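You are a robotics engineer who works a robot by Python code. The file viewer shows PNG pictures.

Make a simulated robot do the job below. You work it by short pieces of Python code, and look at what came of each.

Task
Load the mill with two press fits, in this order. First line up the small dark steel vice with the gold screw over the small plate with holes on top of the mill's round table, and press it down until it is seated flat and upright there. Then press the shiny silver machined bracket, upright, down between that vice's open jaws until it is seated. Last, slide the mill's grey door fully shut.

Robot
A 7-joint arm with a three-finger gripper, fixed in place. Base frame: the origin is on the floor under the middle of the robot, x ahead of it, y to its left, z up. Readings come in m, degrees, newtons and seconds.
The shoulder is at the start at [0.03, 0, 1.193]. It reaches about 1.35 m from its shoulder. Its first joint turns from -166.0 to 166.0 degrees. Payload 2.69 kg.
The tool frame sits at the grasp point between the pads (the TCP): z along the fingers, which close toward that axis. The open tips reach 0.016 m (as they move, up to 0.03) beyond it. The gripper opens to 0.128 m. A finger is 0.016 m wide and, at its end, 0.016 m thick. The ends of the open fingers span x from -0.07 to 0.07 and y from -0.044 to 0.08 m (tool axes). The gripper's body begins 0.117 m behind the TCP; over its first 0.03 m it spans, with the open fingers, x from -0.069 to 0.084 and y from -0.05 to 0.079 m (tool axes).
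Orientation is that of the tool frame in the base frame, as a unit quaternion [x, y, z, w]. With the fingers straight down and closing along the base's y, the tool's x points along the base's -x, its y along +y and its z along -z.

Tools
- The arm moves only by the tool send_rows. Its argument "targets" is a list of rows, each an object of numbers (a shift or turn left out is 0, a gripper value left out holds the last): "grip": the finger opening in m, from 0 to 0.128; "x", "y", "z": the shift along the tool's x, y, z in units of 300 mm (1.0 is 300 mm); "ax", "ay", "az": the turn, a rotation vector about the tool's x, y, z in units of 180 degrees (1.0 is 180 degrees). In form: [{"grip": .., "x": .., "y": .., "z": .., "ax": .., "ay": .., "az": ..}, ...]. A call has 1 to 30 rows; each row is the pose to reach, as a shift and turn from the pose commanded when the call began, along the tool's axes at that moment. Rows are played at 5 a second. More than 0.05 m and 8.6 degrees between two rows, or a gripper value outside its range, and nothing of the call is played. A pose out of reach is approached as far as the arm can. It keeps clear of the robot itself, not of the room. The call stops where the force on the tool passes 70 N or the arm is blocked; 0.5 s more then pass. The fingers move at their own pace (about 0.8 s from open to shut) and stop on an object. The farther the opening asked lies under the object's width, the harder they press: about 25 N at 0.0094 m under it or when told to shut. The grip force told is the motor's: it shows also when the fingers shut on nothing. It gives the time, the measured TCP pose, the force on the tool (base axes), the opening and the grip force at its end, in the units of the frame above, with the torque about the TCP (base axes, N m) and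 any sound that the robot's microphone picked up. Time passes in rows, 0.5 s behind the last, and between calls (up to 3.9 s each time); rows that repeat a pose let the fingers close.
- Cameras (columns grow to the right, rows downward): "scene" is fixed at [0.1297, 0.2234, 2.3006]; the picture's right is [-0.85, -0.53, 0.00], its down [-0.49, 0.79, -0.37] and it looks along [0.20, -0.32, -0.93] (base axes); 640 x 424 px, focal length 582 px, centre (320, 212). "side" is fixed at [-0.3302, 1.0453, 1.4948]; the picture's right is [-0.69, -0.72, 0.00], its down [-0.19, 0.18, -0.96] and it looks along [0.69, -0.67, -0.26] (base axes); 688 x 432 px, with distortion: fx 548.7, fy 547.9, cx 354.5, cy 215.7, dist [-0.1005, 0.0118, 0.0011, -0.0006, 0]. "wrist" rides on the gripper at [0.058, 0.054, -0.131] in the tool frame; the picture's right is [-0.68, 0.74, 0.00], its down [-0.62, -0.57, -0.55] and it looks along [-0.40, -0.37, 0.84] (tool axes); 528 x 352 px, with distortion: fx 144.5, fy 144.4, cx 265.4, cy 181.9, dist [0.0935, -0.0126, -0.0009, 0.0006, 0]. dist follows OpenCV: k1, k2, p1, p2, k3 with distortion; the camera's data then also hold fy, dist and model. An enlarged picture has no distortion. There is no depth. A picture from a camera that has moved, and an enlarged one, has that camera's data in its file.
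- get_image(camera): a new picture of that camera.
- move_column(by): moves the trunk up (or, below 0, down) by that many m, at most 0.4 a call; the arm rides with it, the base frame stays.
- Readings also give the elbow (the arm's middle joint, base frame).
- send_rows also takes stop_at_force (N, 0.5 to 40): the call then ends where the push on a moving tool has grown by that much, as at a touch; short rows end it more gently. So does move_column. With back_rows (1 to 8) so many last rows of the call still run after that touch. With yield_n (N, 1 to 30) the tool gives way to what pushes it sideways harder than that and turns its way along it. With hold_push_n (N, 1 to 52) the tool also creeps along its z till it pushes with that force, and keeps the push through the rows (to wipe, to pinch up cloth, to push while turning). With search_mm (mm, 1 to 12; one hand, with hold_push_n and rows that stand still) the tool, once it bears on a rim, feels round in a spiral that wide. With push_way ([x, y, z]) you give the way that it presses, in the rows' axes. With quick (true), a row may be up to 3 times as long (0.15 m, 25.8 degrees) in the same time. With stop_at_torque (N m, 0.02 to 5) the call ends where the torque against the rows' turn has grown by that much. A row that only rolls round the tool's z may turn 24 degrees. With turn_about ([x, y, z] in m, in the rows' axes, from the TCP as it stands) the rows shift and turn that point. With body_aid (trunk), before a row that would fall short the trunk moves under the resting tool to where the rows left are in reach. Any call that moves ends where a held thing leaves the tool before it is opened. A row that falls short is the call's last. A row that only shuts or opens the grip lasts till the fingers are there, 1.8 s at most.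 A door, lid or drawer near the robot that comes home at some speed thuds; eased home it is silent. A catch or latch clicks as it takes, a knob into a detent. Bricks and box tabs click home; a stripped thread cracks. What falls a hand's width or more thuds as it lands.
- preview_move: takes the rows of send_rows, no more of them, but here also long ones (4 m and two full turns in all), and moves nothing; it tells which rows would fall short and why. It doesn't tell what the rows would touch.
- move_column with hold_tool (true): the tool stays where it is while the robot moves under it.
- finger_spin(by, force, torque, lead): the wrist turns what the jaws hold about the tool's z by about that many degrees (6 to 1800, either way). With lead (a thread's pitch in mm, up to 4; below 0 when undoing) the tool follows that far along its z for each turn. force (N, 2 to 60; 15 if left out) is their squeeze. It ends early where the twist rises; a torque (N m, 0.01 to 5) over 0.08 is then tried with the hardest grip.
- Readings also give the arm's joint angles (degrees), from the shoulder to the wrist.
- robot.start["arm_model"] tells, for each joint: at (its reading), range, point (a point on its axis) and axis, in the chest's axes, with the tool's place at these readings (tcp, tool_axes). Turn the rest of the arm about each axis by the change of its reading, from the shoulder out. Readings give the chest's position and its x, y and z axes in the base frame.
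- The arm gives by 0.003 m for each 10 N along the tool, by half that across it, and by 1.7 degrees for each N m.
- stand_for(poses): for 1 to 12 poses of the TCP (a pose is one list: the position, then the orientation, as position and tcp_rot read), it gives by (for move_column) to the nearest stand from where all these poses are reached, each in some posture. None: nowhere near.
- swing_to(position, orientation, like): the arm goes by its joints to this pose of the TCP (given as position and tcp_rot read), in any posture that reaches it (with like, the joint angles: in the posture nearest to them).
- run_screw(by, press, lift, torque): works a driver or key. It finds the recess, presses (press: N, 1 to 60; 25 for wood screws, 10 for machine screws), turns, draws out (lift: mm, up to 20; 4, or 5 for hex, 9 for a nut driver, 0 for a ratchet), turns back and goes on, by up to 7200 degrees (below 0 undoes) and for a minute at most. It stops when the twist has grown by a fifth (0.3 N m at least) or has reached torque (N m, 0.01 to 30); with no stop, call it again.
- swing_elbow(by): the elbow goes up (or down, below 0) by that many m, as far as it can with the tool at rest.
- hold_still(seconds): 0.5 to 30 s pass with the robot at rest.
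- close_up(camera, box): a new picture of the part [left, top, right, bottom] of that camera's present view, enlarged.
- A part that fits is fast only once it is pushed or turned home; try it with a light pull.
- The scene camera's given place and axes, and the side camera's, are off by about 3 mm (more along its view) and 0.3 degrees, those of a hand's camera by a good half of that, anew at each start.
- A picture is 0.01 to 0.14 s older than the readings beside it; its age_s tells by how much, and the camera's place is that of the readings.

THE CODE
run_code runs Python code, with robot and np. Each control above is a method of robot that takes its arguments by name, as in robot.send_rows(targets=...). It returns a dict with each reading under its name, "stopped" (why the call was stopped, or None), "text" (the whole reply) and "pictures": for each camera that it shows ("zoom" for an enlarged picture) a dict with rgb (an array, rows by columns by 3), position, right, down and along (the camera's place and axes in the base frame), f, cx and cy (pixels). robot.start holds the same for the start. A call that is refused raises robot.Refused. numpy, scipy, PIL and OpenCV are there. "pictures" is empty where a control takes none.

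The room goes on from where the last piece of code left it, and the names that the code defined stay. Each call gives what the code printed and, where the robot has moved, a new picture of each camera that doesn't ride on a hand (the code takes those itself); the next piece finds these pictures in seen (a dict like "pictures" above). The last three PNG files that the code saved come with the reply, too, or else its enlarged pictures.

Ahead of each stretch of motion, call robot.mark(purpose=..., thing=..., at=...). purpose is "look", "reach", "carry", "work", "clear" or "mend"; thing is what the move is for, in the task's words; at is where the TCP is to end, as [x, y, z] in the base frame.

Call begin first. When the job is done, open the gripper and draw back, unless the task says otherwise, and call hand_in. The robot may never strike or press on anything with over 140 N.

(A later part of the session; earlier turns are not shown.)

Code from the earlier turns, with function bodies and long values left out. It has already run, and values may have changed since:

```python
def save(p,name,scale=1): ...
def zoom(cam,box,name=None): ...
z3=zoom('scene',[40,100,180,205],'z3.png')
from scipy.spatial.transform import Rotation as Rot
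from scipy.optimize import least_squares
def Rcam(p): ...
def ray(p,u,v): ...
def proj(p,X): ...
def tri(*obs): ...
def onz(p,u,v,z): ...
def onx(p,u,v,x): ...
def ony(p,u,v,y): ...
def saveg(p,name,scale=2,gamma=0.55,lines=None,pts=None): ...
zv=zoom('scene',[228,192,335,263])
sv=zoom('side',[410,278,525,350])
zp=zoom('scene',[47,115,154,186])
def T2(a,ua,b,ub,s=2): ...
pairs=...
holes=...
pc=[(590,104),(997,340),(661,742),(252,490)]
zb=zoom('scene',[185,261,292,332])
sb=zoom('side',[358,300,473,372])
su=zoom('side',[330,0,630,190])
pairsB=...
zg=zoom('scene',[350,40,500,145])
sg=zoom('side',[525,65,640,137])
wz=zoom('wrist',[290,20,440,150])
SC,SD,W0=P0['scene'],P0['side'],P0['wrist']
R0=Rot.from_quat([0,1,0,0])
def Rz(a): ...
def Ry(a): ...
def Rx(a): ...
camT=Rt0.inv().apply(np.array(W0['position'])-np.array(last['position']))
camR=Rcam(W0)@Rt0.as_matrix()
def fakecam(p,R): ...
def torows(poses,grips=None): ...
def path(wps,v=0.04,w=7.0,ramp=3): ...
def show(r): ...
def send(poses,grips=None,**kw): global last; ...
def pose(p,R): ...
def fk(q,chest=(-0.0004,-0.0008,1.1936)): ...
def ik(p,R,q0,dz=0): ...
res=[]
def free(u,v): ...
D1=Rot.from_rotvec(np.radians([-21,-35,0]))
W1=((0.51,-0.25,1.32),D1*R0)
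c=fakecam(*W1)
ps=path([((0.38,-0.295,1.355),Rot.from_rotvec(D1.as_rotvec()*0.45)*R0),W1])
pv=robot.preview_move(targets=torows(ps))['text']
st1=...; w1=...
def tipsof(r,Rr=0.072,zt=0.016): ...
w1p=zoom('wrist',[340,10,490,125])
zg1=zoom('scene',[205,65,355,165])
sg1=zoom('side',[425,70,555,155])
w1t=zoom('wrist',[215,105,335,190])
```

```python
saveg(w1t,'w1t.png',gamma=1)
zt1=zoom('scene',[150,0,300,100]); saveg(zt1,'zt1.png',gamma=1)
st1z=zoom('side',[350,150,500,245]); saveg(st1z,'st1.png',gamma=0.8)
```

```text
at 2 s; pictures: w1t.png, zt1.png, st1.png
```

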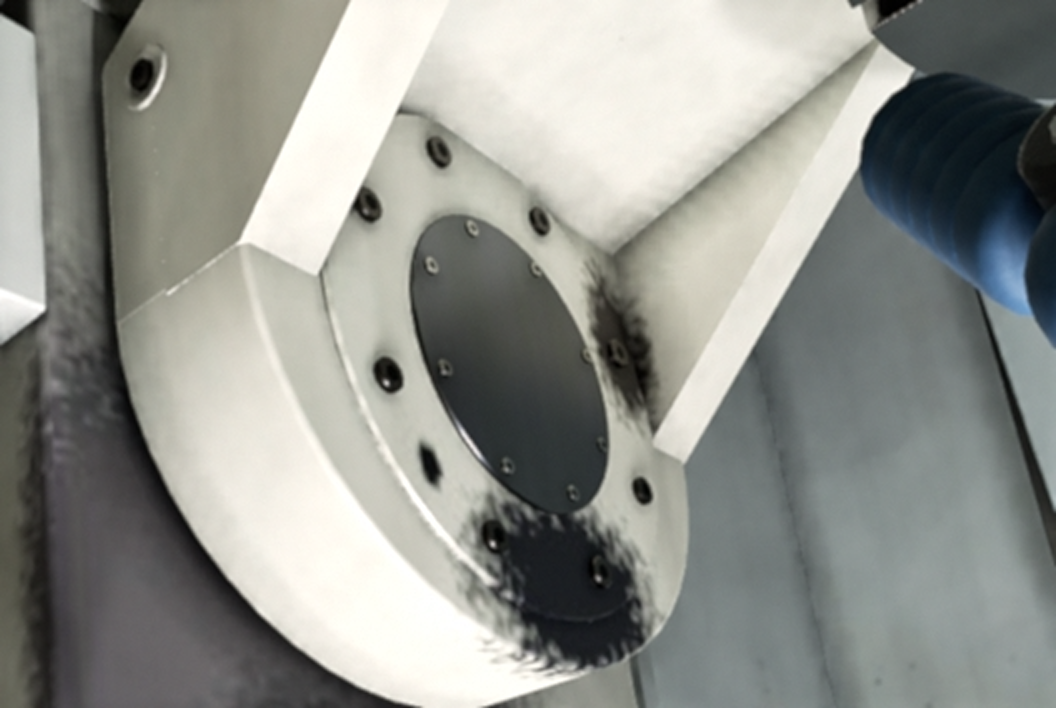

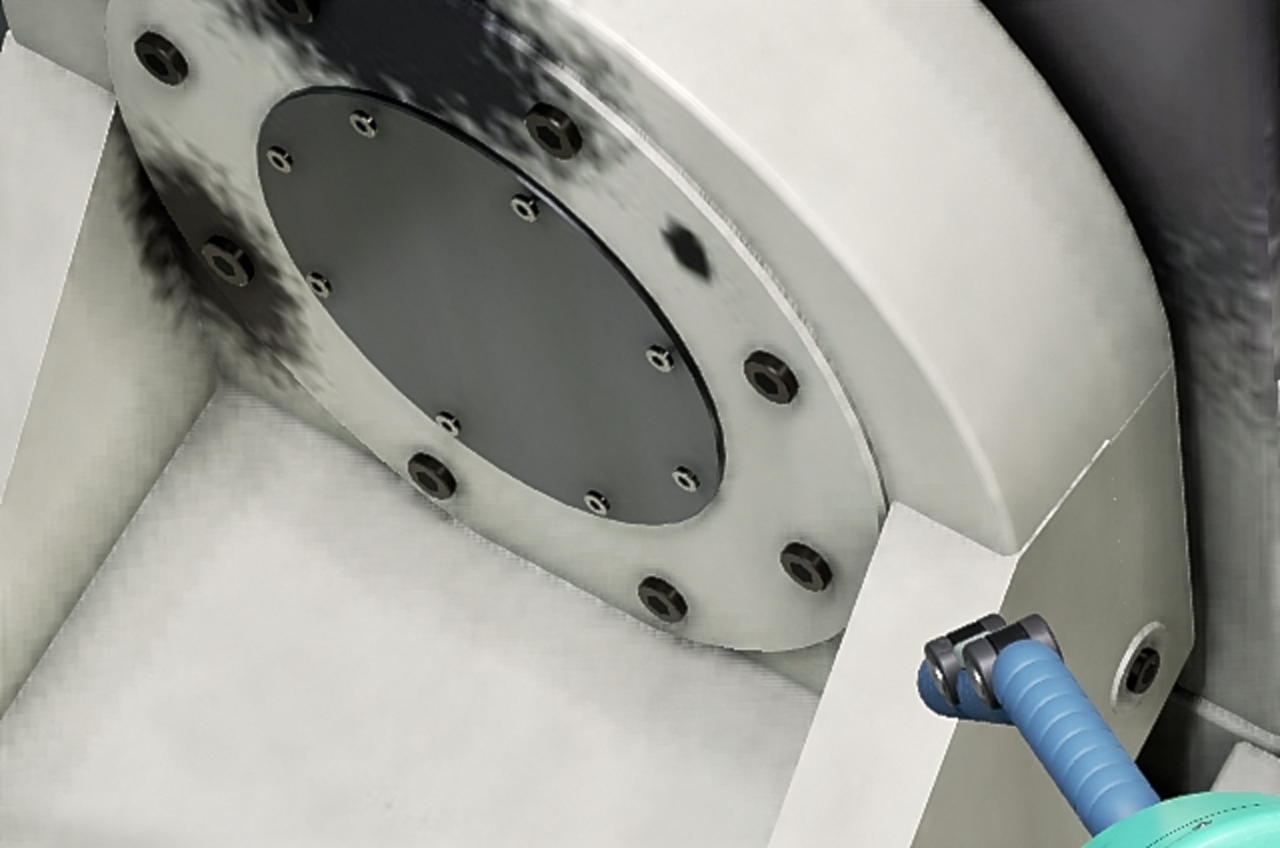

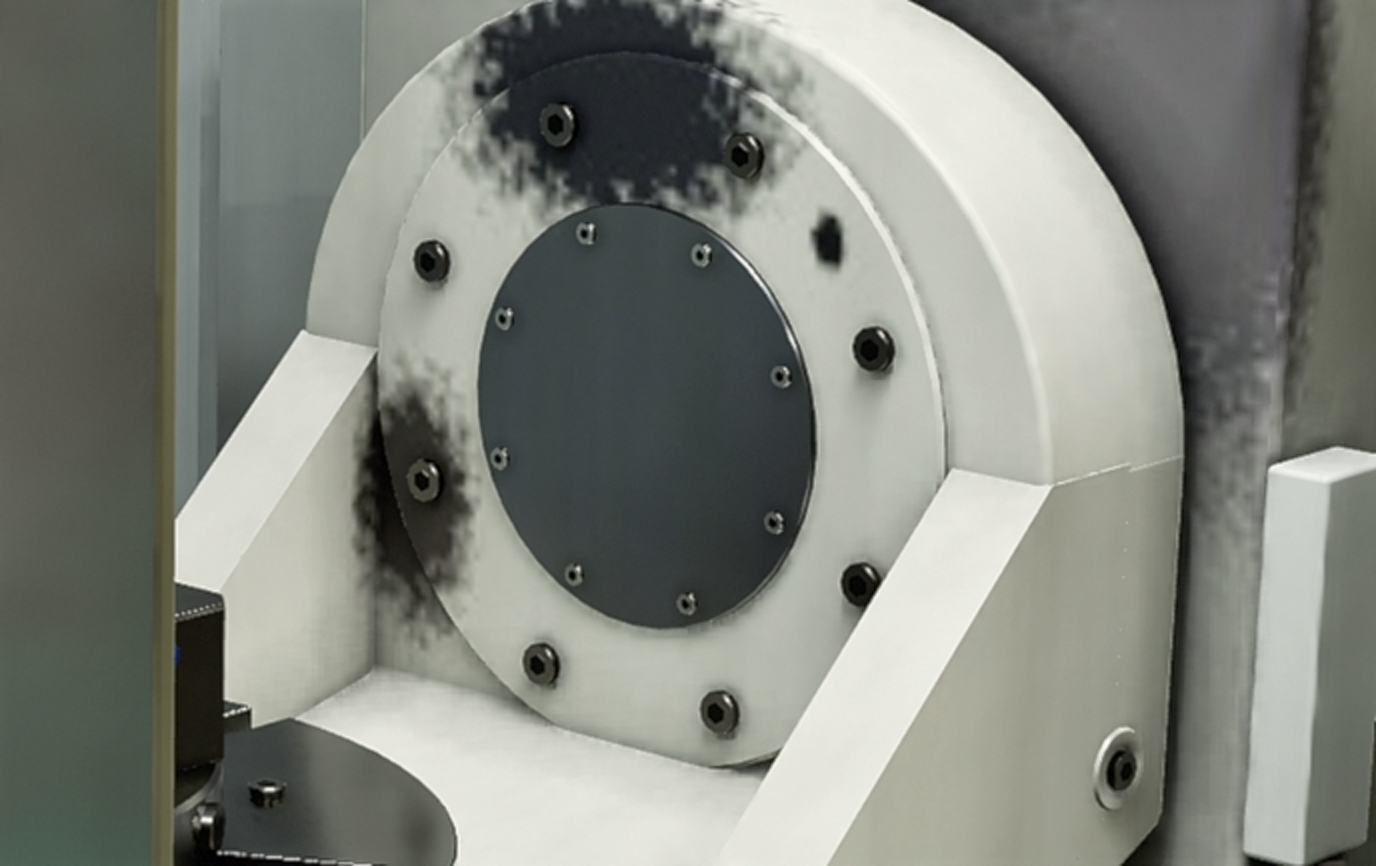

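```python
W2=((0.516,-0.202,0.885),Rz(3.5)*R0)
ps=path([W2]); print(len(ps))
pv=robot.preview_move(targets=torows(ps))['text'];print(pv)
if 'every row' in pv:
    robot.mark(purpose='reach',thing="small dark steel vice",at=[0.516,-0.202,0.797])
    st2=send(ps)
    g=robot.get_image(camera='wrist'); w2=g['pictures']['wrist']; print(g['text']); saveg(w2,'w2.png',gamma=0.7)
    zg2=zoom('scene',[205,150,355,250]); saveg(zg2,'zg2.png',gamma=0.7,pts=tipsof(st2))
    sg2=zoom('side',[390,235,550,335]); saveg(sg2,'sg2.png',gamma=0.7,pts=tipsof(st2))
```

```text
14
every row is in reach
{'stopped': None, 'clock': 5.6, 'position': [0.515, -0.2019, 0.8866], 'tcp_rot': [-0.029, 1.0, 0.0, -0.001], 'wrist_force': [0.2, 0.1, 0.4], 'torque': [0.0, -0.03, -0.01], 'finger_gap': 0.1281, 'gripper_force': 0.0, 'joint angles': [22.5, 8.0, 41.2, 106.6, -0.2, 24.3, -25.6], 'elbow': [0.2873, -0.1073, 1.6117], 'chest position': [-0.0006, -0.0007, 1.1936]}
{"joints allow a turn about the tool's z of": [190.0, -140.0]}
taken
at 6 s; pictures: scene, side, w2.png, zg2.png, sg2.png
```

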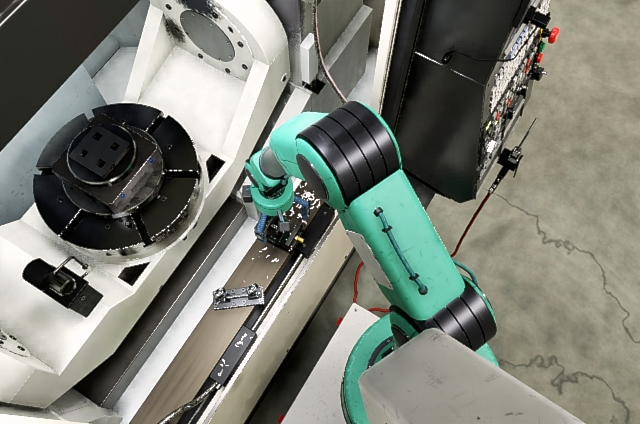

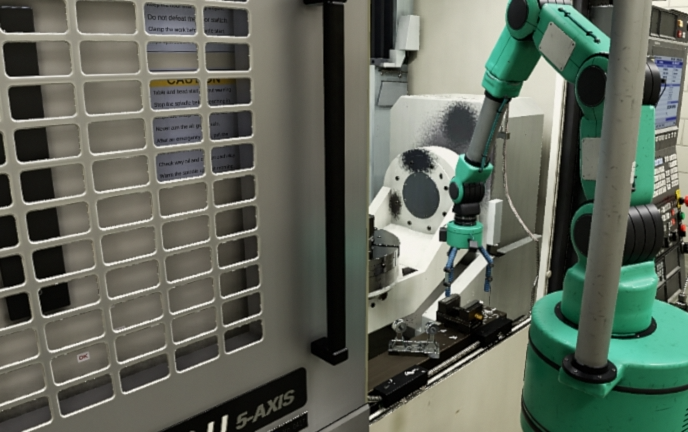

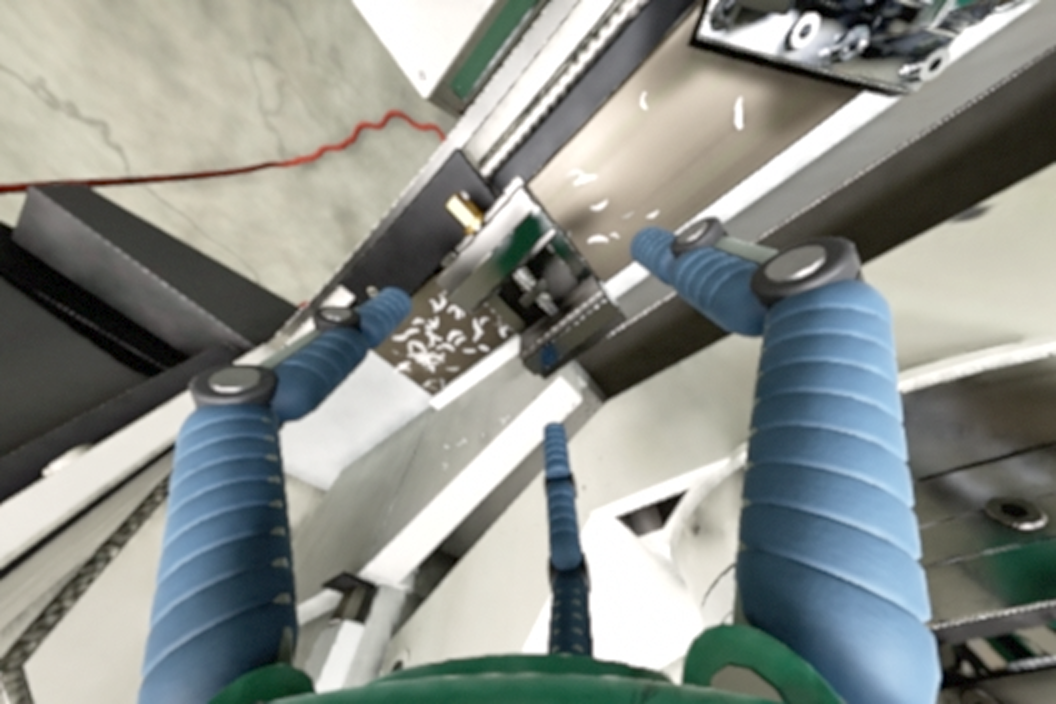

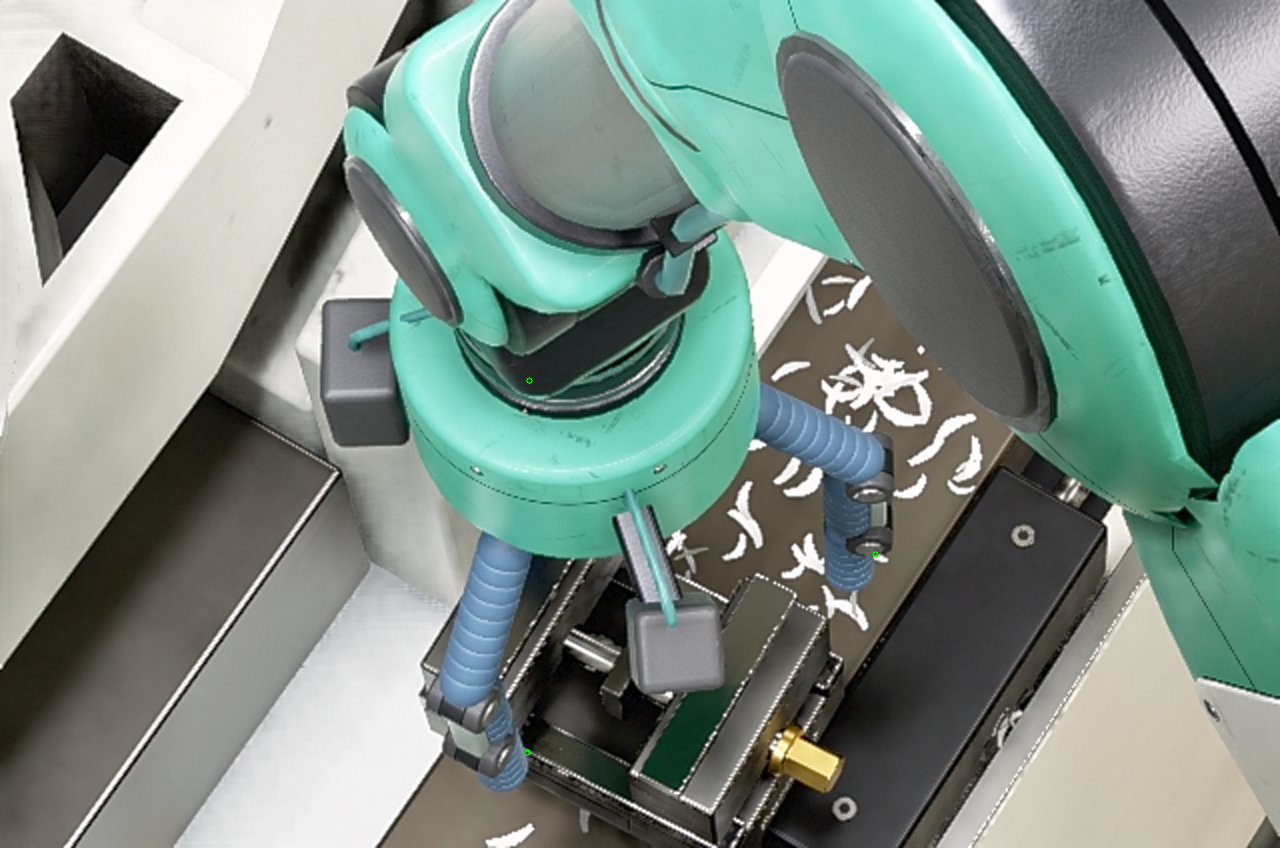

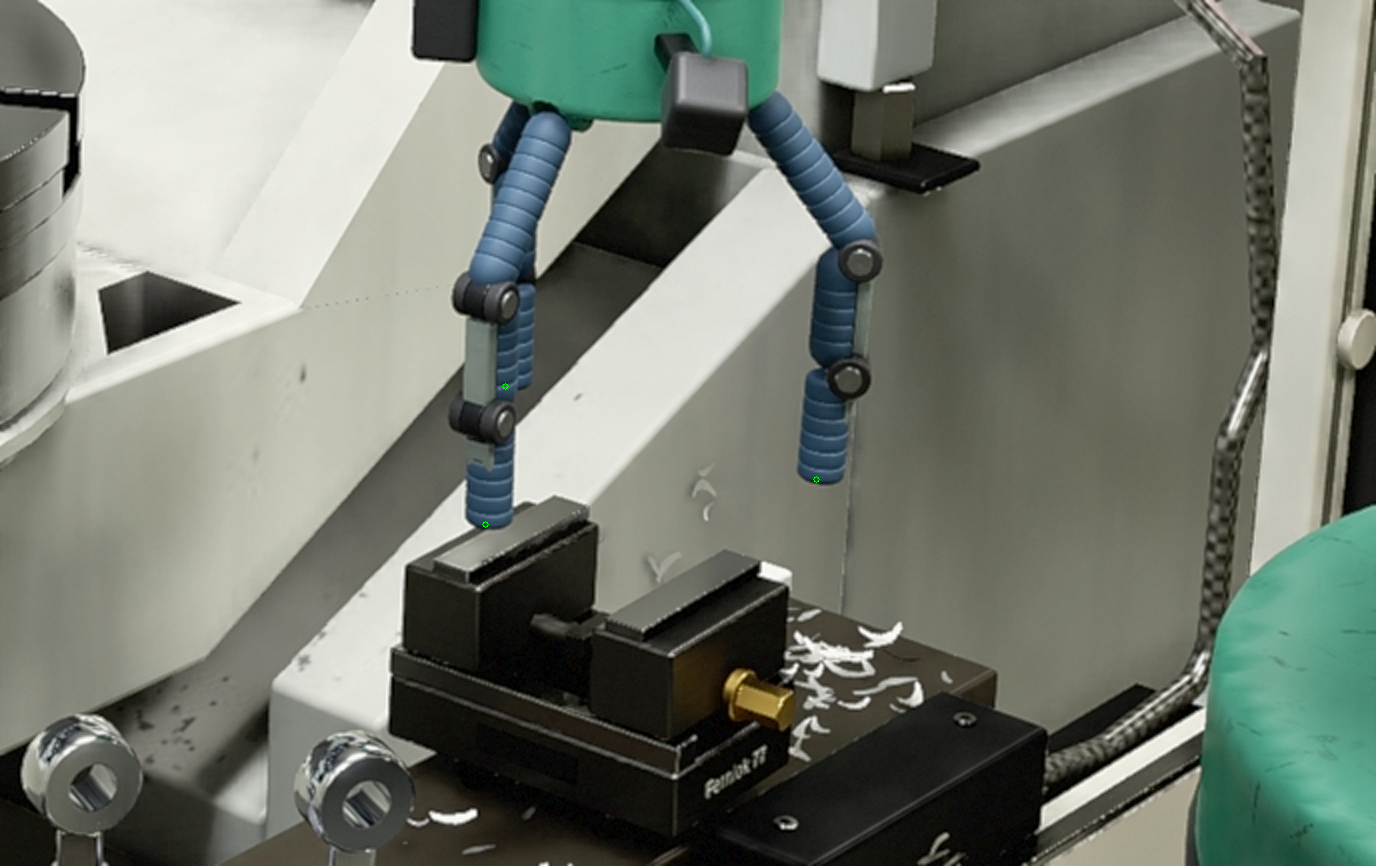

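```python
w2v=zoom('wrist',[175,80,345,195]); saveg(w2v,'w2v.png',gamma=0.6)
w2b=zoom('wrist',[335,0,505,113]); saveg(w2b,'w2b.png',gamma=0.8)
sg2b=zoom('side',[410,200,530,275]); saveg(sg2b,'sg2b.png',gamma=0.7)
print({a:b for a,b in w2v.items() if a!='rgb'})
```

```text
{'position': array([ 0.4542, -0.1496,  1.0164]), 'right': array([ 0.6325,  0.7745, -0.0013]), 'down': array([ 0.6487, -0.5289,  0.5472]), 'along': array([ 0.4231, -0.347 , -0.837 ]), 'f': 461.6, 'cx': 280.0, 'cy': 312.3, 'age_s': 0.025}
at 6 s; pictures: w2v.png, w2b.png, sg2b.png
```

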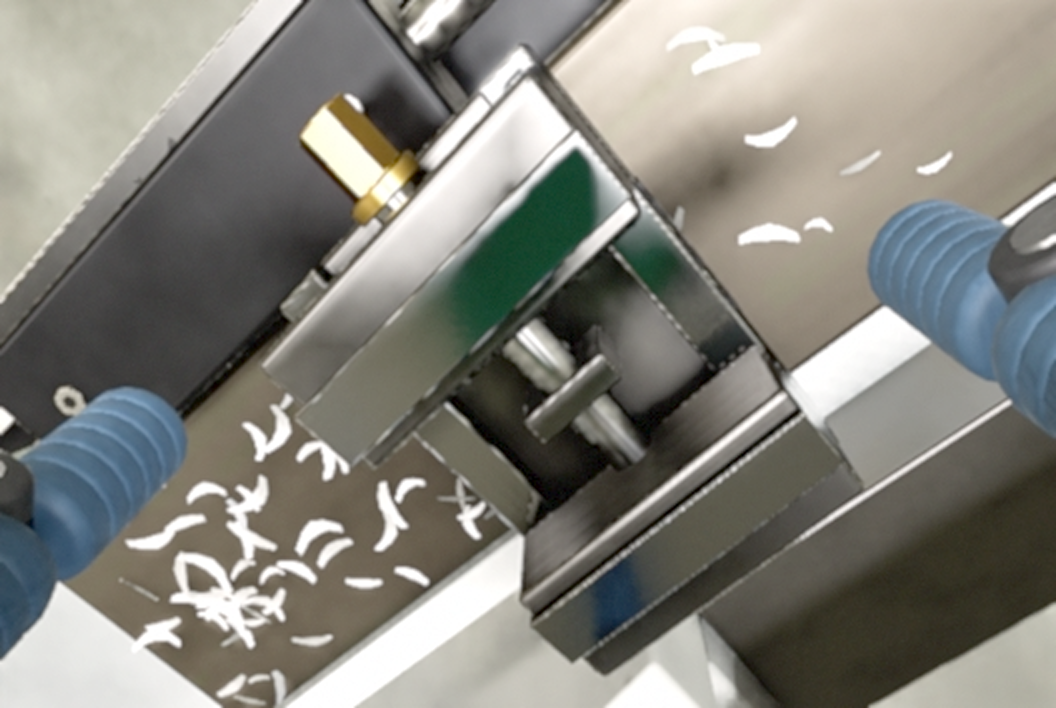

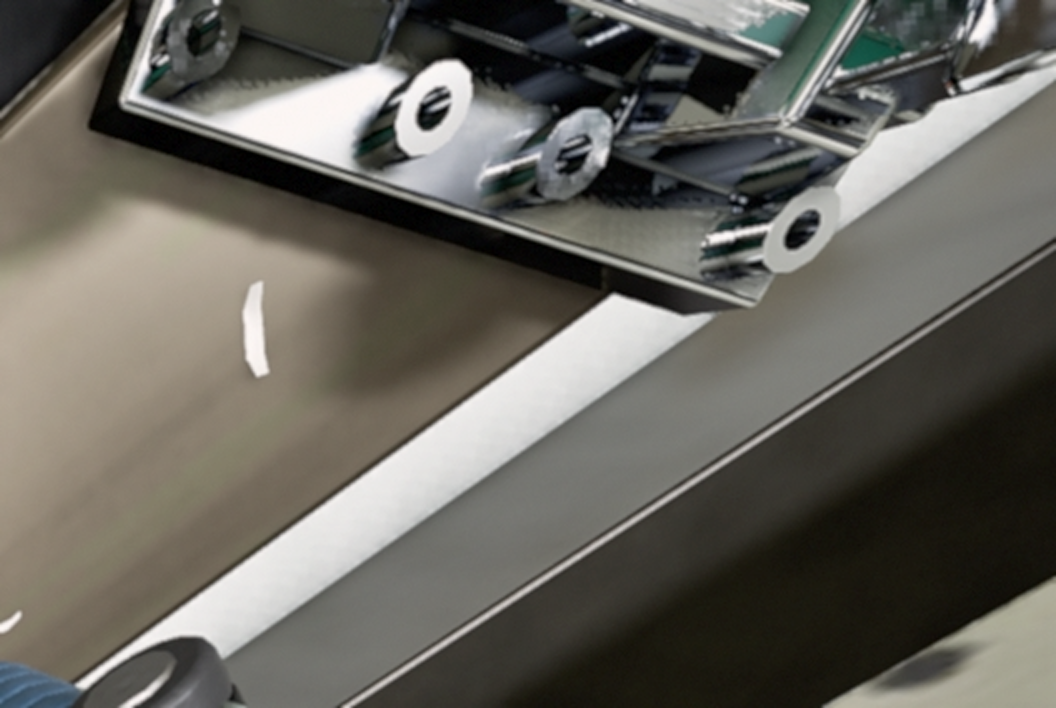

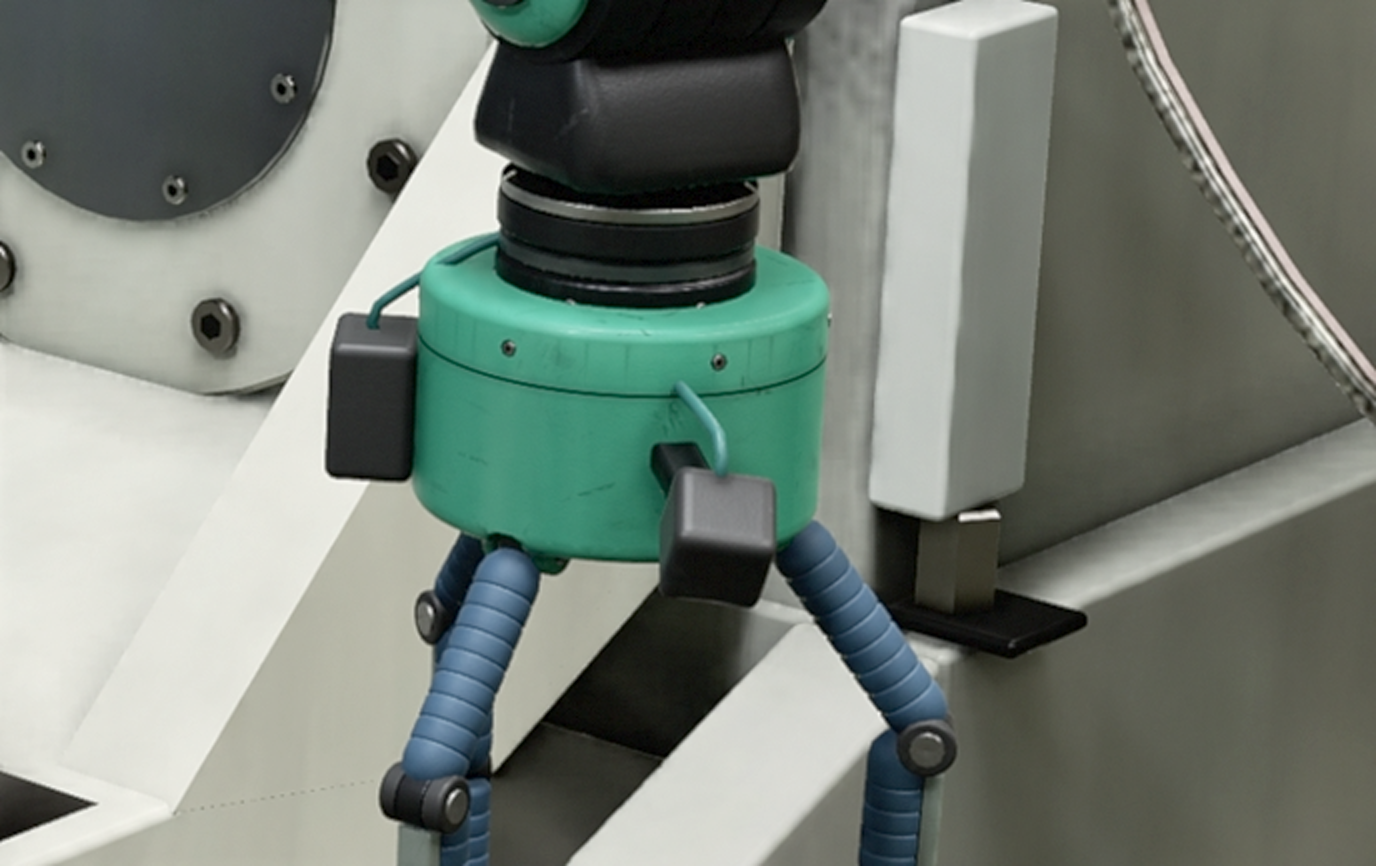

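```python
def toolpose(w):
    R=Rot.from_matrix(np.linalg.inv(Rcam(w))@camR); return np.array(w['position'])-R.apply(camT),R
STOP={0:toolpose(W0),1:toolpose(w1),2:toolpose(w2)}
for k,r in ((0,robot.start),(1,st1),(2,st2)): print(STOP[k][0]-r['position'])
OBS=[]
def add(pic,cam,stop,d,sig=1.5):
    for n,uv in d.items(): OBS.append((pic,cam,stop,n,np.array(uv[:2],float)/2,(uv[2] if len(uv)>2 else sig)/2))
add(zg,'scene',0,{'t:A':(318,778,4),'t:C':(311,324,4),'t:S1':(468,215)})
add(sg,'side',0,{'t:A':(423,757,2),'t:C':(382,705,3),'t:B':(896,743,3)})
add(su,'side',0,{'t:S1':(1078,254),'t:S2':(1172,254)},1)
add(zg1,'scene',1,{'t:A':(431,673,3),'t:C':(483,133,4)})
add(sg1,'side',1,{'t:A':(404,786,3),'t:B':(816,766,3),'t:C':(494,492,4),'t:S1':(689,234),'t:S2':(882,303)})
add(zg2,'scene',2,{'t:A':(503,767,3),'t:B':(849,569,3),'t:S1':(477,471),'t:S2':(659,468)})
add(sg2,'side',2,{'t:A':(489,522,2),'t:B':(820,478,2)})
add(sg2b,'side',2,{'t:S1':(508,348),'t:S2':(718,361)})
add(w2v,'wrist',2,{'t:A':(922,256,8),'t:B':(137,436,8)})
for k,(a,b) in pairs.items():
    s=1.5 if ('pad' in k or 'screw' in k) else 3
    add(zv,'scene',0,{k:a},s);add(sv,'side',0,{k:b},s)
for k,(a,b) in pairsB.items():
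    if 'boss f' in k: continue
    s=1.5 if 'boss' in k else 2.5
    add(zb,'scene',0,{k:a},s);add(sb,'side',0,{k:b},s)
add(zb,'scene',0,{'boss f2':(573,361),'boss f3':(697,348),'top far-right':(925,293,2.5),'top far-left':(331,363,2.5),'chipA':(709,244,3)})
add(w2b,'wrist',2,{'boss f2':(575,153),'boss f3':(434,107),'top far-right':(122,105,4),'top far-left':(754,306,4),'chipA':(256,328,4)},2)
add(w2v,'wrist',2,{'farjaw pad +x+y':(843,461),'farjaw pad -x+y':(803,412),'farjaw pad +x-y':(572,662),'farjaw pad -x-y':(531,623),'nearjaw pad +x+y':(631,197),'nearjaw pad -x+y':(577,131),'nearjaw pad +x-y':(353,467),'nearjaw pad -x-y':(297,417),'screw2':(69,401)},2)
add(wz,'wrist',0,{'screw1':(281,412),'screw2':(159,521)},1.5)
tb={'tb1':((157,60),(427,261),(644,490)),'tb3':((549,134),(740,157),(495,536)),'tb4':((768,380),(871,350),(390,374)),'tb5':((802,569),(857,584),(370,204)),'tb6':((659,602),(716,713),(441,151)),'tb7':((428,479),(538,664),(542,220)),
'ts1':((278,160),(503,318),(603,444)),'ts2':((361,124),(584,233),(574,492)),'ts3':((523,208),(700,255),(508,466)),'ts4':((658,358),(780,376),(446,368)),'ts5':((684,479),(773,522),(432,265)),'ts6':((594,503),(685,603),(473,228)),'ts7':((446,424),(573,574),(537,269)),'tside':((1146,672),(1124,770),(140,75))}
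for k,(a,b,c) in tb.items(): add(zt1,'scene',1,{k:a});add(st1z,'side',1,{k:b});add(w1t,'wrist',1,{k:c},2)
def ctr(h):
    a,b,c,d=[np.r_[x,1.] for x in h];x=np.cross(np.cross(a,c),np.cross(b,d));return tuple(x[:2]/x[2])
add(zp,'scene',0,{'h+x-y':ctr(holes[0]),'h-x-y':ctr(holes[1]),'h-x+y':ctr(holes[2]),'h+x+y':ctr(holes[3]),'p+x-y':pc[0],'p-x-y':pc[1],'p-x+y':pc[2],'p+x+y':pc[3],'blue-y':(1254,551,2)})
add(z3,'scene',0,{'blue+y':(750,777,2)})
add(w1p,'wrist',1,{'h+x-y':(420,570),'h-x-y':(417,508),'h-x+y':(579,427),'h+x+y':(568,502),'p+x-y':(358,624),'p-x-y':(338,508),'p-x+y':(679,335),'p+x+y':(640,498),'blue-y':(277,353),'blue+y':(653,124)})
PRI={'scene':(0.003,0.3),'side':(0.003,0.3),'wrist':(0.002,0.18)}
def corr(p,c):
    M=Rcam(p);u,_,vt=np.linalg.svd(M);M=u@vt
    d=dict(p);d['position']=np.array(p['position'])+M.T@c[:3];M2=Rot.from_rotvec(c[3:]).as_matrix()@M
    d['right'],d['down'],d['along']=M2;return d
def handcorr(p,stop,e):
    t=STOP[stop][0];Re=Rot.from_rotvec(e[3:]);d=dict(p)
    d['position']=t+e[:3]+Re.apply(np.array(p['position'])-t);d['right'],d['down'],d['along']=Re.apply(Rcam(p));return d
from scipy.sparse import lil_matrix
def BA(verbose=True,hs=(0.0005,0.07)):
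    names=sorted({o[3] for o in OBS if not o[3].startswith('t:')});stops=sorted(STOP)
    X0=[]
    for n in names:
        oo=[o for o in OBS if o[3]==n]
        if n.startswith('g:'):
            ob=[]
            for o in oo:
                t,R=STOP[o[2]];d=dict(o[0]);d['position']=R.inv().apply(np.array(d['position'])-t);d['right'],d['down'],d['along']=R.inv().apply(Rcam(o[0]));ob.append((d,*o[4]))
            X0.append(tri(*ob)[0])
        else: X0.append(tri(*[(o[0],*o[4]) for o in oo])[0])
    ns=len(stops);x0=np.r_[np.zeros(18+6*ns),0.072,0.016,0.053,-0.17,0,np.ravel(X0)]
    ci={'scene':0,'side':1,'wrist':2}
    M0=np.array([Rcam(corr(o[0],np.zeros(6))) for o in OBS]);C0=np.array([o[0]['position'] for o in OBS]);F=np.array([o[0]['f'] for o in OBS]);CC=np.array([[o[0]['cx'],o[0]['cy']] for o in OBS])
    UV=np.array([o[4] for o in OBS]);SG=np.array([o[5] for o in OBS]);CI=np.array([ci[o[1]] for o in OBS]);SI=np.array([stops.index(o[2]) for o in OBS])
    alln=['t:A','t:B','t:C','t:S1','t:S2']+names;PI=np.array([alln.index(o[3]) for o in OBS]);IT=np.array([o[3][:2] in('t:','g:') for o in OBS])
    TT=np.array([STOP[s][0] for s in stops])[SI];TR=np.array([STOP[s][1].as_matrix() for s in stops])[SI];IW=CI==2
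    def un(x):
        c=x[:18].reshape(3,6);e=x[18:18+6*ns].reshape(ns,6);g=x[18+6*ns:23+6*ns];X=x[23+6*ns:].reshape(-1,3);return c,e,g,X
    def f(x):
        c,e,g,X=un(x);r,z,r2,z2,a=g
        TP=np.array([[0,r,z],[.866*r,-.5*r,z],[-.866*r,-.5*r,z],[r2*np.sin(a),r2*np.cos(a),z2],[r2*np.sin(a+np.pi/3),r2*np.cos(a+np.pi/3),z2]])
        P=np.r_[TP,X][PI];Re=Rot.from_rotvec(e[:,3:]).as_matrix()[SI];te=e[SI,:3]
        P=np.where(IT[:,None],TT+te+np.einsum('nij,njk,nk->ni',Re,TR,P),P)
        P=np.where(IW[:,None],TT+np.einsum('nji,nj->ni',Re,P-TT-te),P)
        q=np.einsum('nij,nj->ni',M0,P-C0)-c[CI,:3];q=np.einsum('nij,nj->ni',Rot.from_rotvec(c[:,3:]).as_matrix()[CI],q)
        res=(q[:,:2]/q[:,2:]*F[:,None]+CC-UV)/SG[:,None]
        pr=[np.r_[c[i,:3]/PRI[k][0]/np.array([1,1,2]),np.degrees(c[i,3:])/PRI[k][1]] for k,i in ci.items()]
        return np.r_[res.ravel(),np.ravel(pr),(e[:,:3]/hs[0]).ravel(),(np.degrees(e[:,3:])/hs[1]).ravel(),(r-.072)/.0005,(z-.016)/.0006]
    s=least_squares(f,x0,loss='soft_l1',f_scale=2.0,x_scale=0.001)
    c,e,g,X=un(s.x);rr=s.fun[:2*len(OBS)].reshape(-1,2)
    if verbose:
        print('rms',np.sqrt((rr**2).mean()),'g',g)
        for k,i in ci.items(): print(k,c[i,:3]*1000,np.degrees(c[i,3:]))
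        for i,k in enumerate(stops): print('stop',k,(e[i,:3]*1000).round(2),np.degrees(e[i,3:]).round(2))
        for o,r in zip(OBS,rr):
            if np.abs(r).max()>2.5: print('  out',o[1],o[2],o[3],(r*o[5]*2).round(1))
    return {k:c[i] for k,i in ci.items()},dict(zip(stops,e)),dict(zip(names,X))
CAL,HE,PT=BA()
for k,v in PT.items():
    if k[:2] not in('tb','ts'): print(k,v)
```

```text
[0. 0. 0.]
[ 0.0002 -0.0008 -0.0022]
[ 0.0006  0.0014 -0.0011]
rms 0.35977650600258027 g [ 0.072   0.0161  0.0498 -0.173  -0.031 ]
scene [ 2.2131 -2.0425 -3.4304] [-0.08   -0.1859 -0.1226]
side [ 0.7816  1.1738 -0.7357] [0.0247 0.1193 0.0117]
wrist [-0.8693  0.5112  2.6493] [-0.0331  0.0165 -0.1469]
stop 0 [-0.28  0.02 -0.31] [0.   0.04 0.01]
stop 1 [0.35 0.54 0.19] [ 0.04  0.   -0.06]
stop 2 [-0.01 -0.46  0.1 ] [-0.   -0.01  0.04]
base bot +x+y [ 0.5677 -0.1544  0.7636]
base bot -x+y [ 0.4533 -0.161   0.7637]
base top +x+y [ 0.5677 -0.1539  0.7964]
base top -x+y [ 0.4527 -0.1606  0.7967]
blue+y [ 0.8169 -0.0094  1.0268]
blue-y [ 0.8172 -0.1195  1.0264]
boss f2 [0.5275 0.0107 0.7754]
boss f3 [ 0.5057 -0.0064  0.7746]
boss n1 [0.5452 0.0658 0.7742]
boss n2 [0.5079 0.0361 0.774 ]
boss n3 [0.4859 0.0186 0.7741]
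boss n4 [ 0.4515 -0.0086  0.7744]
bot near-left [0.5459 0.0769 0.7511]
bot near-right [ 0.4402 -0.0065  0.7518]
chipA [ 0.5221 -0.0312  0.7534]
farjaw +x+y [ 0.5632 -0.1545  0.8289]
farjaw -x+y [ 0.5337 -0.1565  0.8291]
farjaw pad +x+y [ 0.5519 -0.155   0.8346]
farjaw pad +x-y [ 0.5567 -0.2313  0.834 ]
farjaw pad -x+y [ 0.5376 -0.1559  0.8342]
farjaw pad -x-y [ 0.5421 -0.2319  0.8342]
gold end [ 0.4371 -0.1994  0.8027]
h+x+y [ 0.9407 -0.0383  1.0772]
h+x-y [ 0.941  -0.0904  1.0768]
h-x+y [ 0.8888 -0.0383  1.0767]
h-x-y [ 0.8886 -0.0903  1.0771]
nearjaw -x+y [ 0.4575 -0.1607  0.829 ]
nearjaw -x-y [ 0.4621 -0.2365  0.8289]
nearjaw pad +x+y [ 0.483  -0.1589  0.8348]
nearjaw pad +x-y [ 0.4878 -0.2353  0.8341]
nearjaw pad -x+y [ 0.4689 -0.1597  0.8345]
nearjaw pad -x-y [ 0.4733 -0.236   0.8343]
p+x+y [ 0.9666 -0.0127  1.0771]
p+x-y [ 0.967  -0.1163  1.0762]
p-x+y [ 0.8635 -0.0126  1.0756]
p-x-y [ 0.863  -0.1167  1.0759]
ring1 hole [0.5317 0.0447 0.8258]
ring2 hole [ 0.4649 -0.0078  0.8262]
screw1 [ 0.4368 -0.2034  0.7607]
screw2 [ 0.4368 -0.3166  0.7607]
sill corner [ 0.4619 -0.3801  0.7494]
top far-left [0.5761 0.0385 0.7672]
top far-right [ 0.4711 -0.0451  0.7667]
top near-left [0.546  0.0763 0.7658]
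top near-right [ 0.4399 -0.0064  0.7675]
at 6 s; pictures: none, as the robot has not moved
```

```python
pads=[k for k in PT if 'pad' in k]; vc=np.mean([PT[k] for k in pads],0)
def rigid2(A,Bm):
    a=A-A.mean(0);b=Bm-Bm.mean(0);return np.degrees(np.arctan2((a[:,0]*b[:,1]-a[:,1]*b[:,0]).sum(),(a[:,:2]*b[:,:2]).sum()))
VM={}
for k in pads:
    s=1 if 'far' in k else -1; outer=('+x' in k)==(s>0)
    VM[k]=np.array([s*(0.0416 if outer else 0.0273),0.0382*(1 if '+y' in k else -1),0])
vyaw=rigid2(np.array([VM[k] for k in pads]),np.array([PT[k] for k in pads]));print(vc,vyaw)
for k in pairs: print(k,(Rz(-vyaw).apply(PT[k]-vc)*1000).round(1))
G=vc+Rz(vyaw).apply([0,-0.0153,0]);G[2]=0.794;RG=Rz(vyaw)*R0
ps=path([(G+[0,0,0.062],RG),(G,RG)],v=0.02,ramp=2);print(len(ps))
robot.mark(purpose='reach',thing="small dark steel vice",at=G.tolist())
r=send(ps)
g=robot.get_image(camera='wrist'); print(g.keys()); w3=g['pictures']['wrist']; print(toolpose(w3)[0],G,(toolpose(w3)[1]*R0.inv()).as_rotvec(degrees=True))
w3v=zoom('wrist',[150,80,380,235]); saveg(w3v,'w3v.png',gamma=0.6)
sg3=zoom('side',[410,270,530,345]); saveg(sg3,'sg3.png',gamma=0.6)
```

```text
[ 0.5127 -0.1955  0.8343] 3.3878233039832577
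farjaw pad +x+y [41.5 38.1  0.3]
farjaw pad -x+y [27.2 38.1 -0.2]
farjaw pad +x-y [ 41.9 -38.3  -0.3]
farjaw pad -x-y [ 27.2 -38.1  -0.1]
nearjaw pad +x+y [-27.4  38.3   0.4]
nearjaw pad -x+y [-41.6  38.3   0.1]
nearjaw pad +x-y [-27.2 -38.3  -0.2]
nearjaw pad -x-y [-41.7 -38.1  -0.1]
farjaw +x+y [52.9 37.9 -5.4]
farjaw -x+y [23.4 37.7 -5.2]
nearjaw -x+y [-53.   38.   -5.4]
nearjaw -x-y [-52.9 -38.   -5.5]
base top -x+y [-57.8  38.4 -37.6]
base top +x+y [ 57.4  38.3 -37.9]
base bot -x+y [-57.3  37.9 -70.6]
base bot +x+y [ 57.3  37.7 -70.7]
screw1 [-76.2  -3.4 -73.6]
screw2 [ -82.9 -116.4  -73.6]
sill corner [ -61.6 -181.3  -84.9]
gold end [-75.7   0.5 -31.6]
7
{'stopped': None, 'clock': 7.4, 'position': [0.5135, -0.212, 0.795], 'tcp_rot': [-0.029, 1.0, 0.001, -0.001], 'wrist_force': [0.1, 0.1, -0.9], 'torque': [0.04, 0.0, 0.01], 'finger_gap': 0.1281, 'gripper_force': 0.0, 'joint angles': [23.6, 16.1, 45.4, 102.1, -0.3, 16.5, -26.6], 'elbow': [0.3397, -0.1362, 1.5505], 'chest position': [-0.0004, -0.001, 1.1936]}
{"joints allow a turn about the tool's z of": [200.0, -140.0]}
dict_keys(['stopped', 'text', 'taken', 'pictures'])
[ 0.5131 -0.2121  0.7943] [ 0.5136 -0.2108  0.794 ] [0.0437 0.0237 3.4927]
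at 7 s; pictures: scene, side, w3v.png, sg3.png
```

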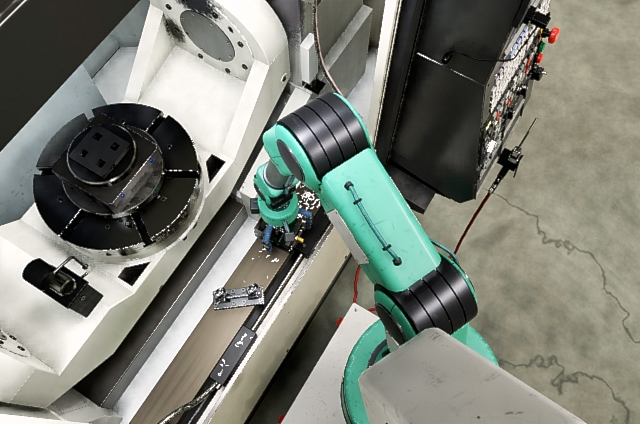

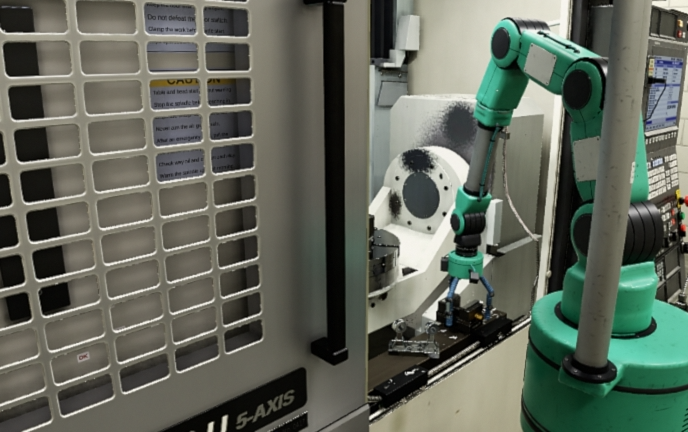

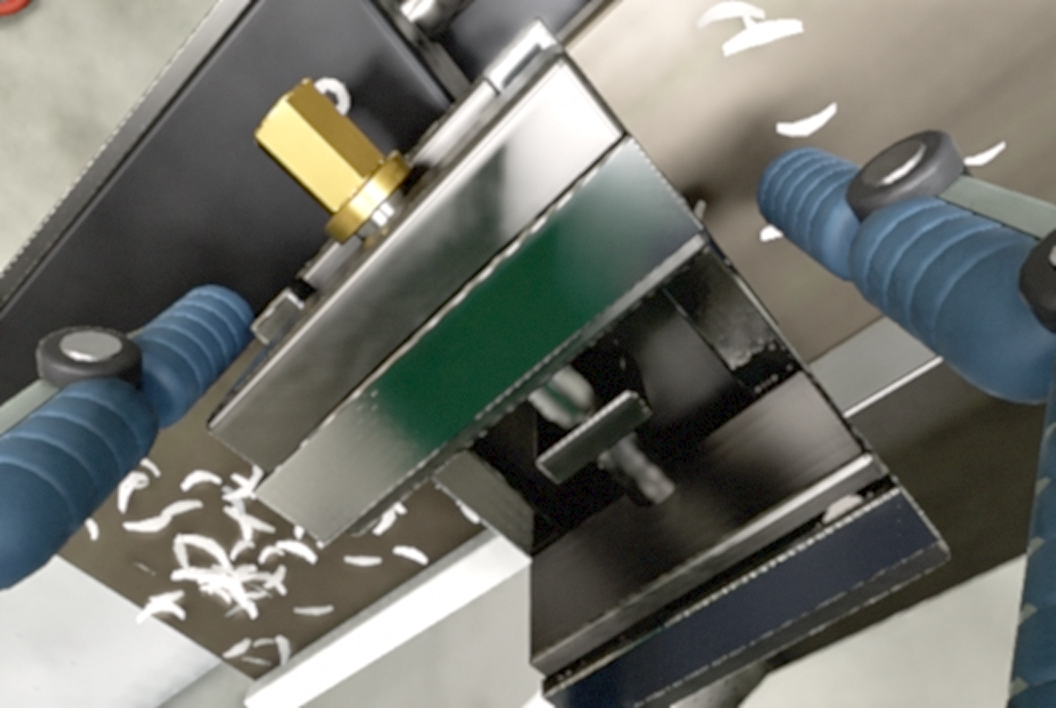

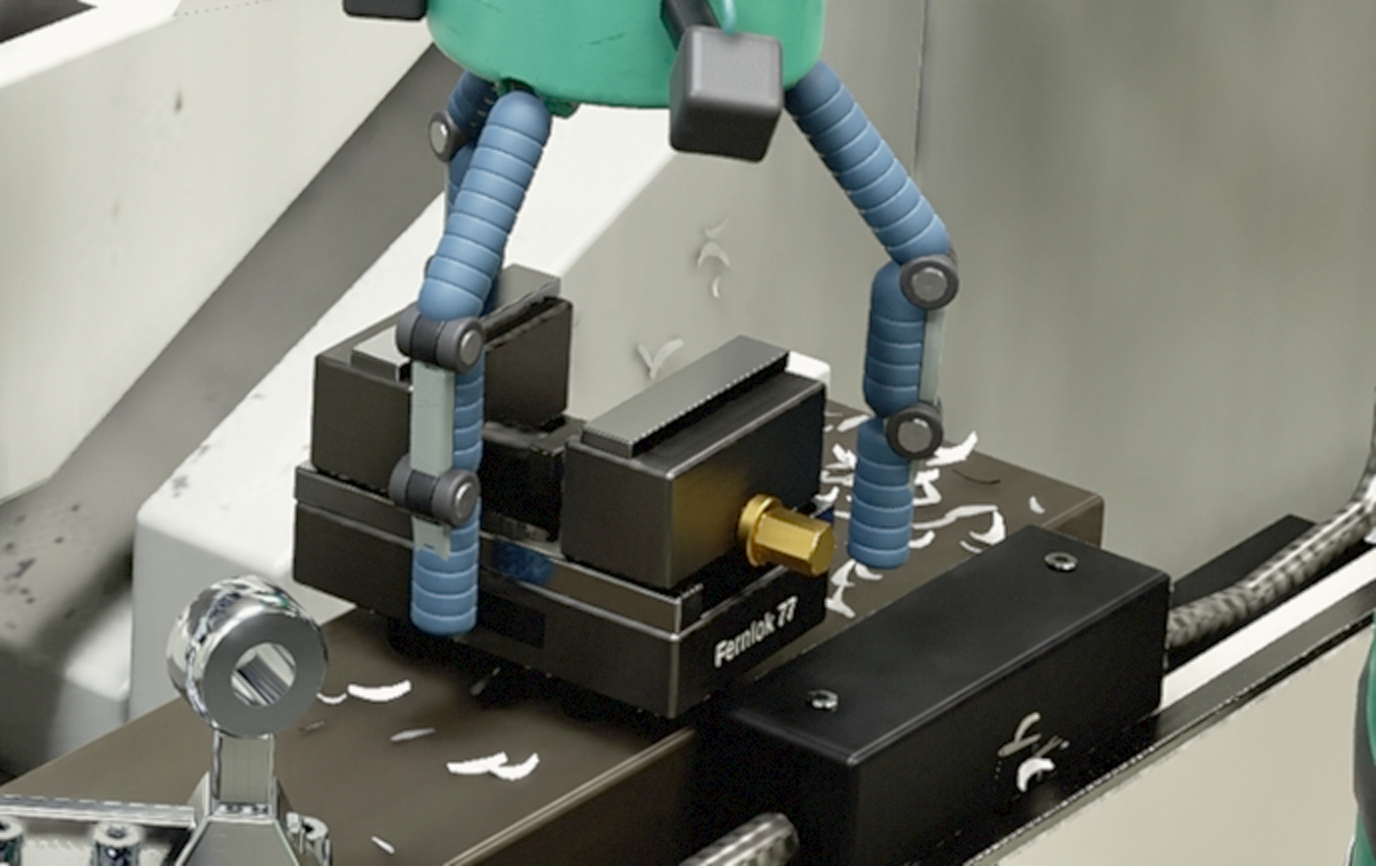

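```python
STOP[3]=toolpose(w3)
add(w3v,'wrist',3,{'farjaw pad +x+y':(950,555),'farjaw pad -x+y':(899,488),'farjaw pad -x-y':(546,698),'nearjaw pad +x+y':(701,230),'nearjaw pad -x+y':(630,135),'nearjaw pad +x-y':(321,546),'nearjaw pad -x-y':(255,492),'screw1':(329,98,3)},2)
add(sg3,'side',3,{'t:A':(444,625,2),'t:B':(877,559,2)})
add(w3v,'wrist',3,{'blk-x+y':(634,390),'blk+x+y':(652,414),'blk+x-y':(556,484),'blk-x-y':(536,463)},2.5)
add(zv,'scene',0,{'blk-x+y':(594,480),'blk+x+y':(567,467),'blk+x-y':(617,382),'blk-x-y':(643,395)},2.5)
CAL,HE,PT=BA()
vc=np.mean([PT[k] for k in pads],0);print(vc,'in tool',STOP[3][1].inv().apply(vc-STOP[3][0]-HE[3][:3]))
for k in PT:
    if 'blk' in k: print(k,(Rz(-vyaw).apply(PT[k]-vc)*1000).round(1))
```

```text
rms 0.5009183294003248 g [ 0.0719  0.0161  0.0498 -0.1728 -0.032 ]
scene [ 2.3515 -1.7068 -2.0318] [-0.1196 -0.1787 -0.1465]
side [1.041  0.677  0.9549] [ 0.0263  0.1107 -0.0095]
wrist [-0.3405  0.0901  3.434 ] [ 0.0218  0.0854 -0.1114]
stop 0 [-0.2   0.03 -0.34] [0.02 0.02 0.01]
stop 1 [0.25 0.41 0.26] [ 0.05  0.01 -0.04]
stop 2 [ 0.22 -1.19  0.54] [-0.03 -0.01  0.02]
stop 3 [-0.22  0.49 -0.45] [-0.03  0.02  0.  ]
  out wrist 3 farjaw pad +x+y [ -2.7 -10.5]
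[ 0.513  -0.1961  0.8347] in tool [-0.0011  0.0154 -0.0408]
blk+x+y [  3.6  11.6 -25.1]
blk+x-y [  3.6 -12.3 -25.3]
blk-x+y [ -4.3  12.8 -21.7]
blk-x-y [ -3.2 -11.8 -24.8]
at 7 s; pictures: none, as the robot has not moved
```

```python
G2=G+[0.0008,0.0002,0]
r=send([(G2,RG)]*5,[0.116,0.106,0.09,0.085,0.085])
w4v=zoom('wrist',[140,75,400,250]); saveg(w4v,'w4v.png',gamma=0.6)
print(toolpose(w4v)[0])
if 0.098<r['finger_gap']<0.114:
    robot.mark(purpose='carry',thing="small dark steel vice",at=[0.914,-0.080,1.13])
    r=send(path([(G2+[0,0,0.05],RG)],v=0.02,ramp=3))
    w5v=zoom('wrist',[140,75,400,250]); saveg(w5v,'w5v.png',gamma=0.6)
    sg5=zoom('side',[410,255,530,330]); saveg(sg5,'sg5.png',gamma=0.6)
```

```text
{'stopped': None, 'clock': 9.4, 'position': [0.5143, -0.2118, 0.7964], 'tcp_rot': [-0.029, 1.0, 0.0, 0.0], 'wrist_force': [-2.1, -2.6, 4.3], 'torque': [-0.08, 0.49, 0.02], 'finger_gap': 0.1082, 'gripper_force': 24.2, 'joint angles': [23.5, 16.0, 45.3, 102.1, -0.3, 16.6, -26.5], 'elbow': [0.3403, -0.1365, 1.5515], 'chest position': [-0.0003, -0.0009, 1.1936]}
{'mean force': [1.1, -1.72, 1.44], "joints allow a turn about the tool's z of": [200.0, -140.0]}
[ 0.5138 -0.2116  0.7957]
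{'stopped': None, 'clock': 11.3, 'position': [0.5155, -0.2094, 0.8451], 'tcp_rot': [-0.029, 1.0, 0.0, -0.001], 'wrist_force': [-0.7, -0.7, -25.2], 'torque': [-0.36, -0.07, -0.02], 'finger_gap': 0.1082, 'gripper_force': 23.5, 'joint angles': [23.4, 11.5, 43.2, 104.7, -0.4, 20.6, -26.2], 'elbow': [0.3112, -0.1165, 1.5892], 'chest position': [0.001, 0.0004, 1.1931]}
{"joints allow a turn about the tool's z of": [200.0, -140.0]}
at 11 s; pictures: scene, side, w4v.png, w5v.png, sg5.png
```

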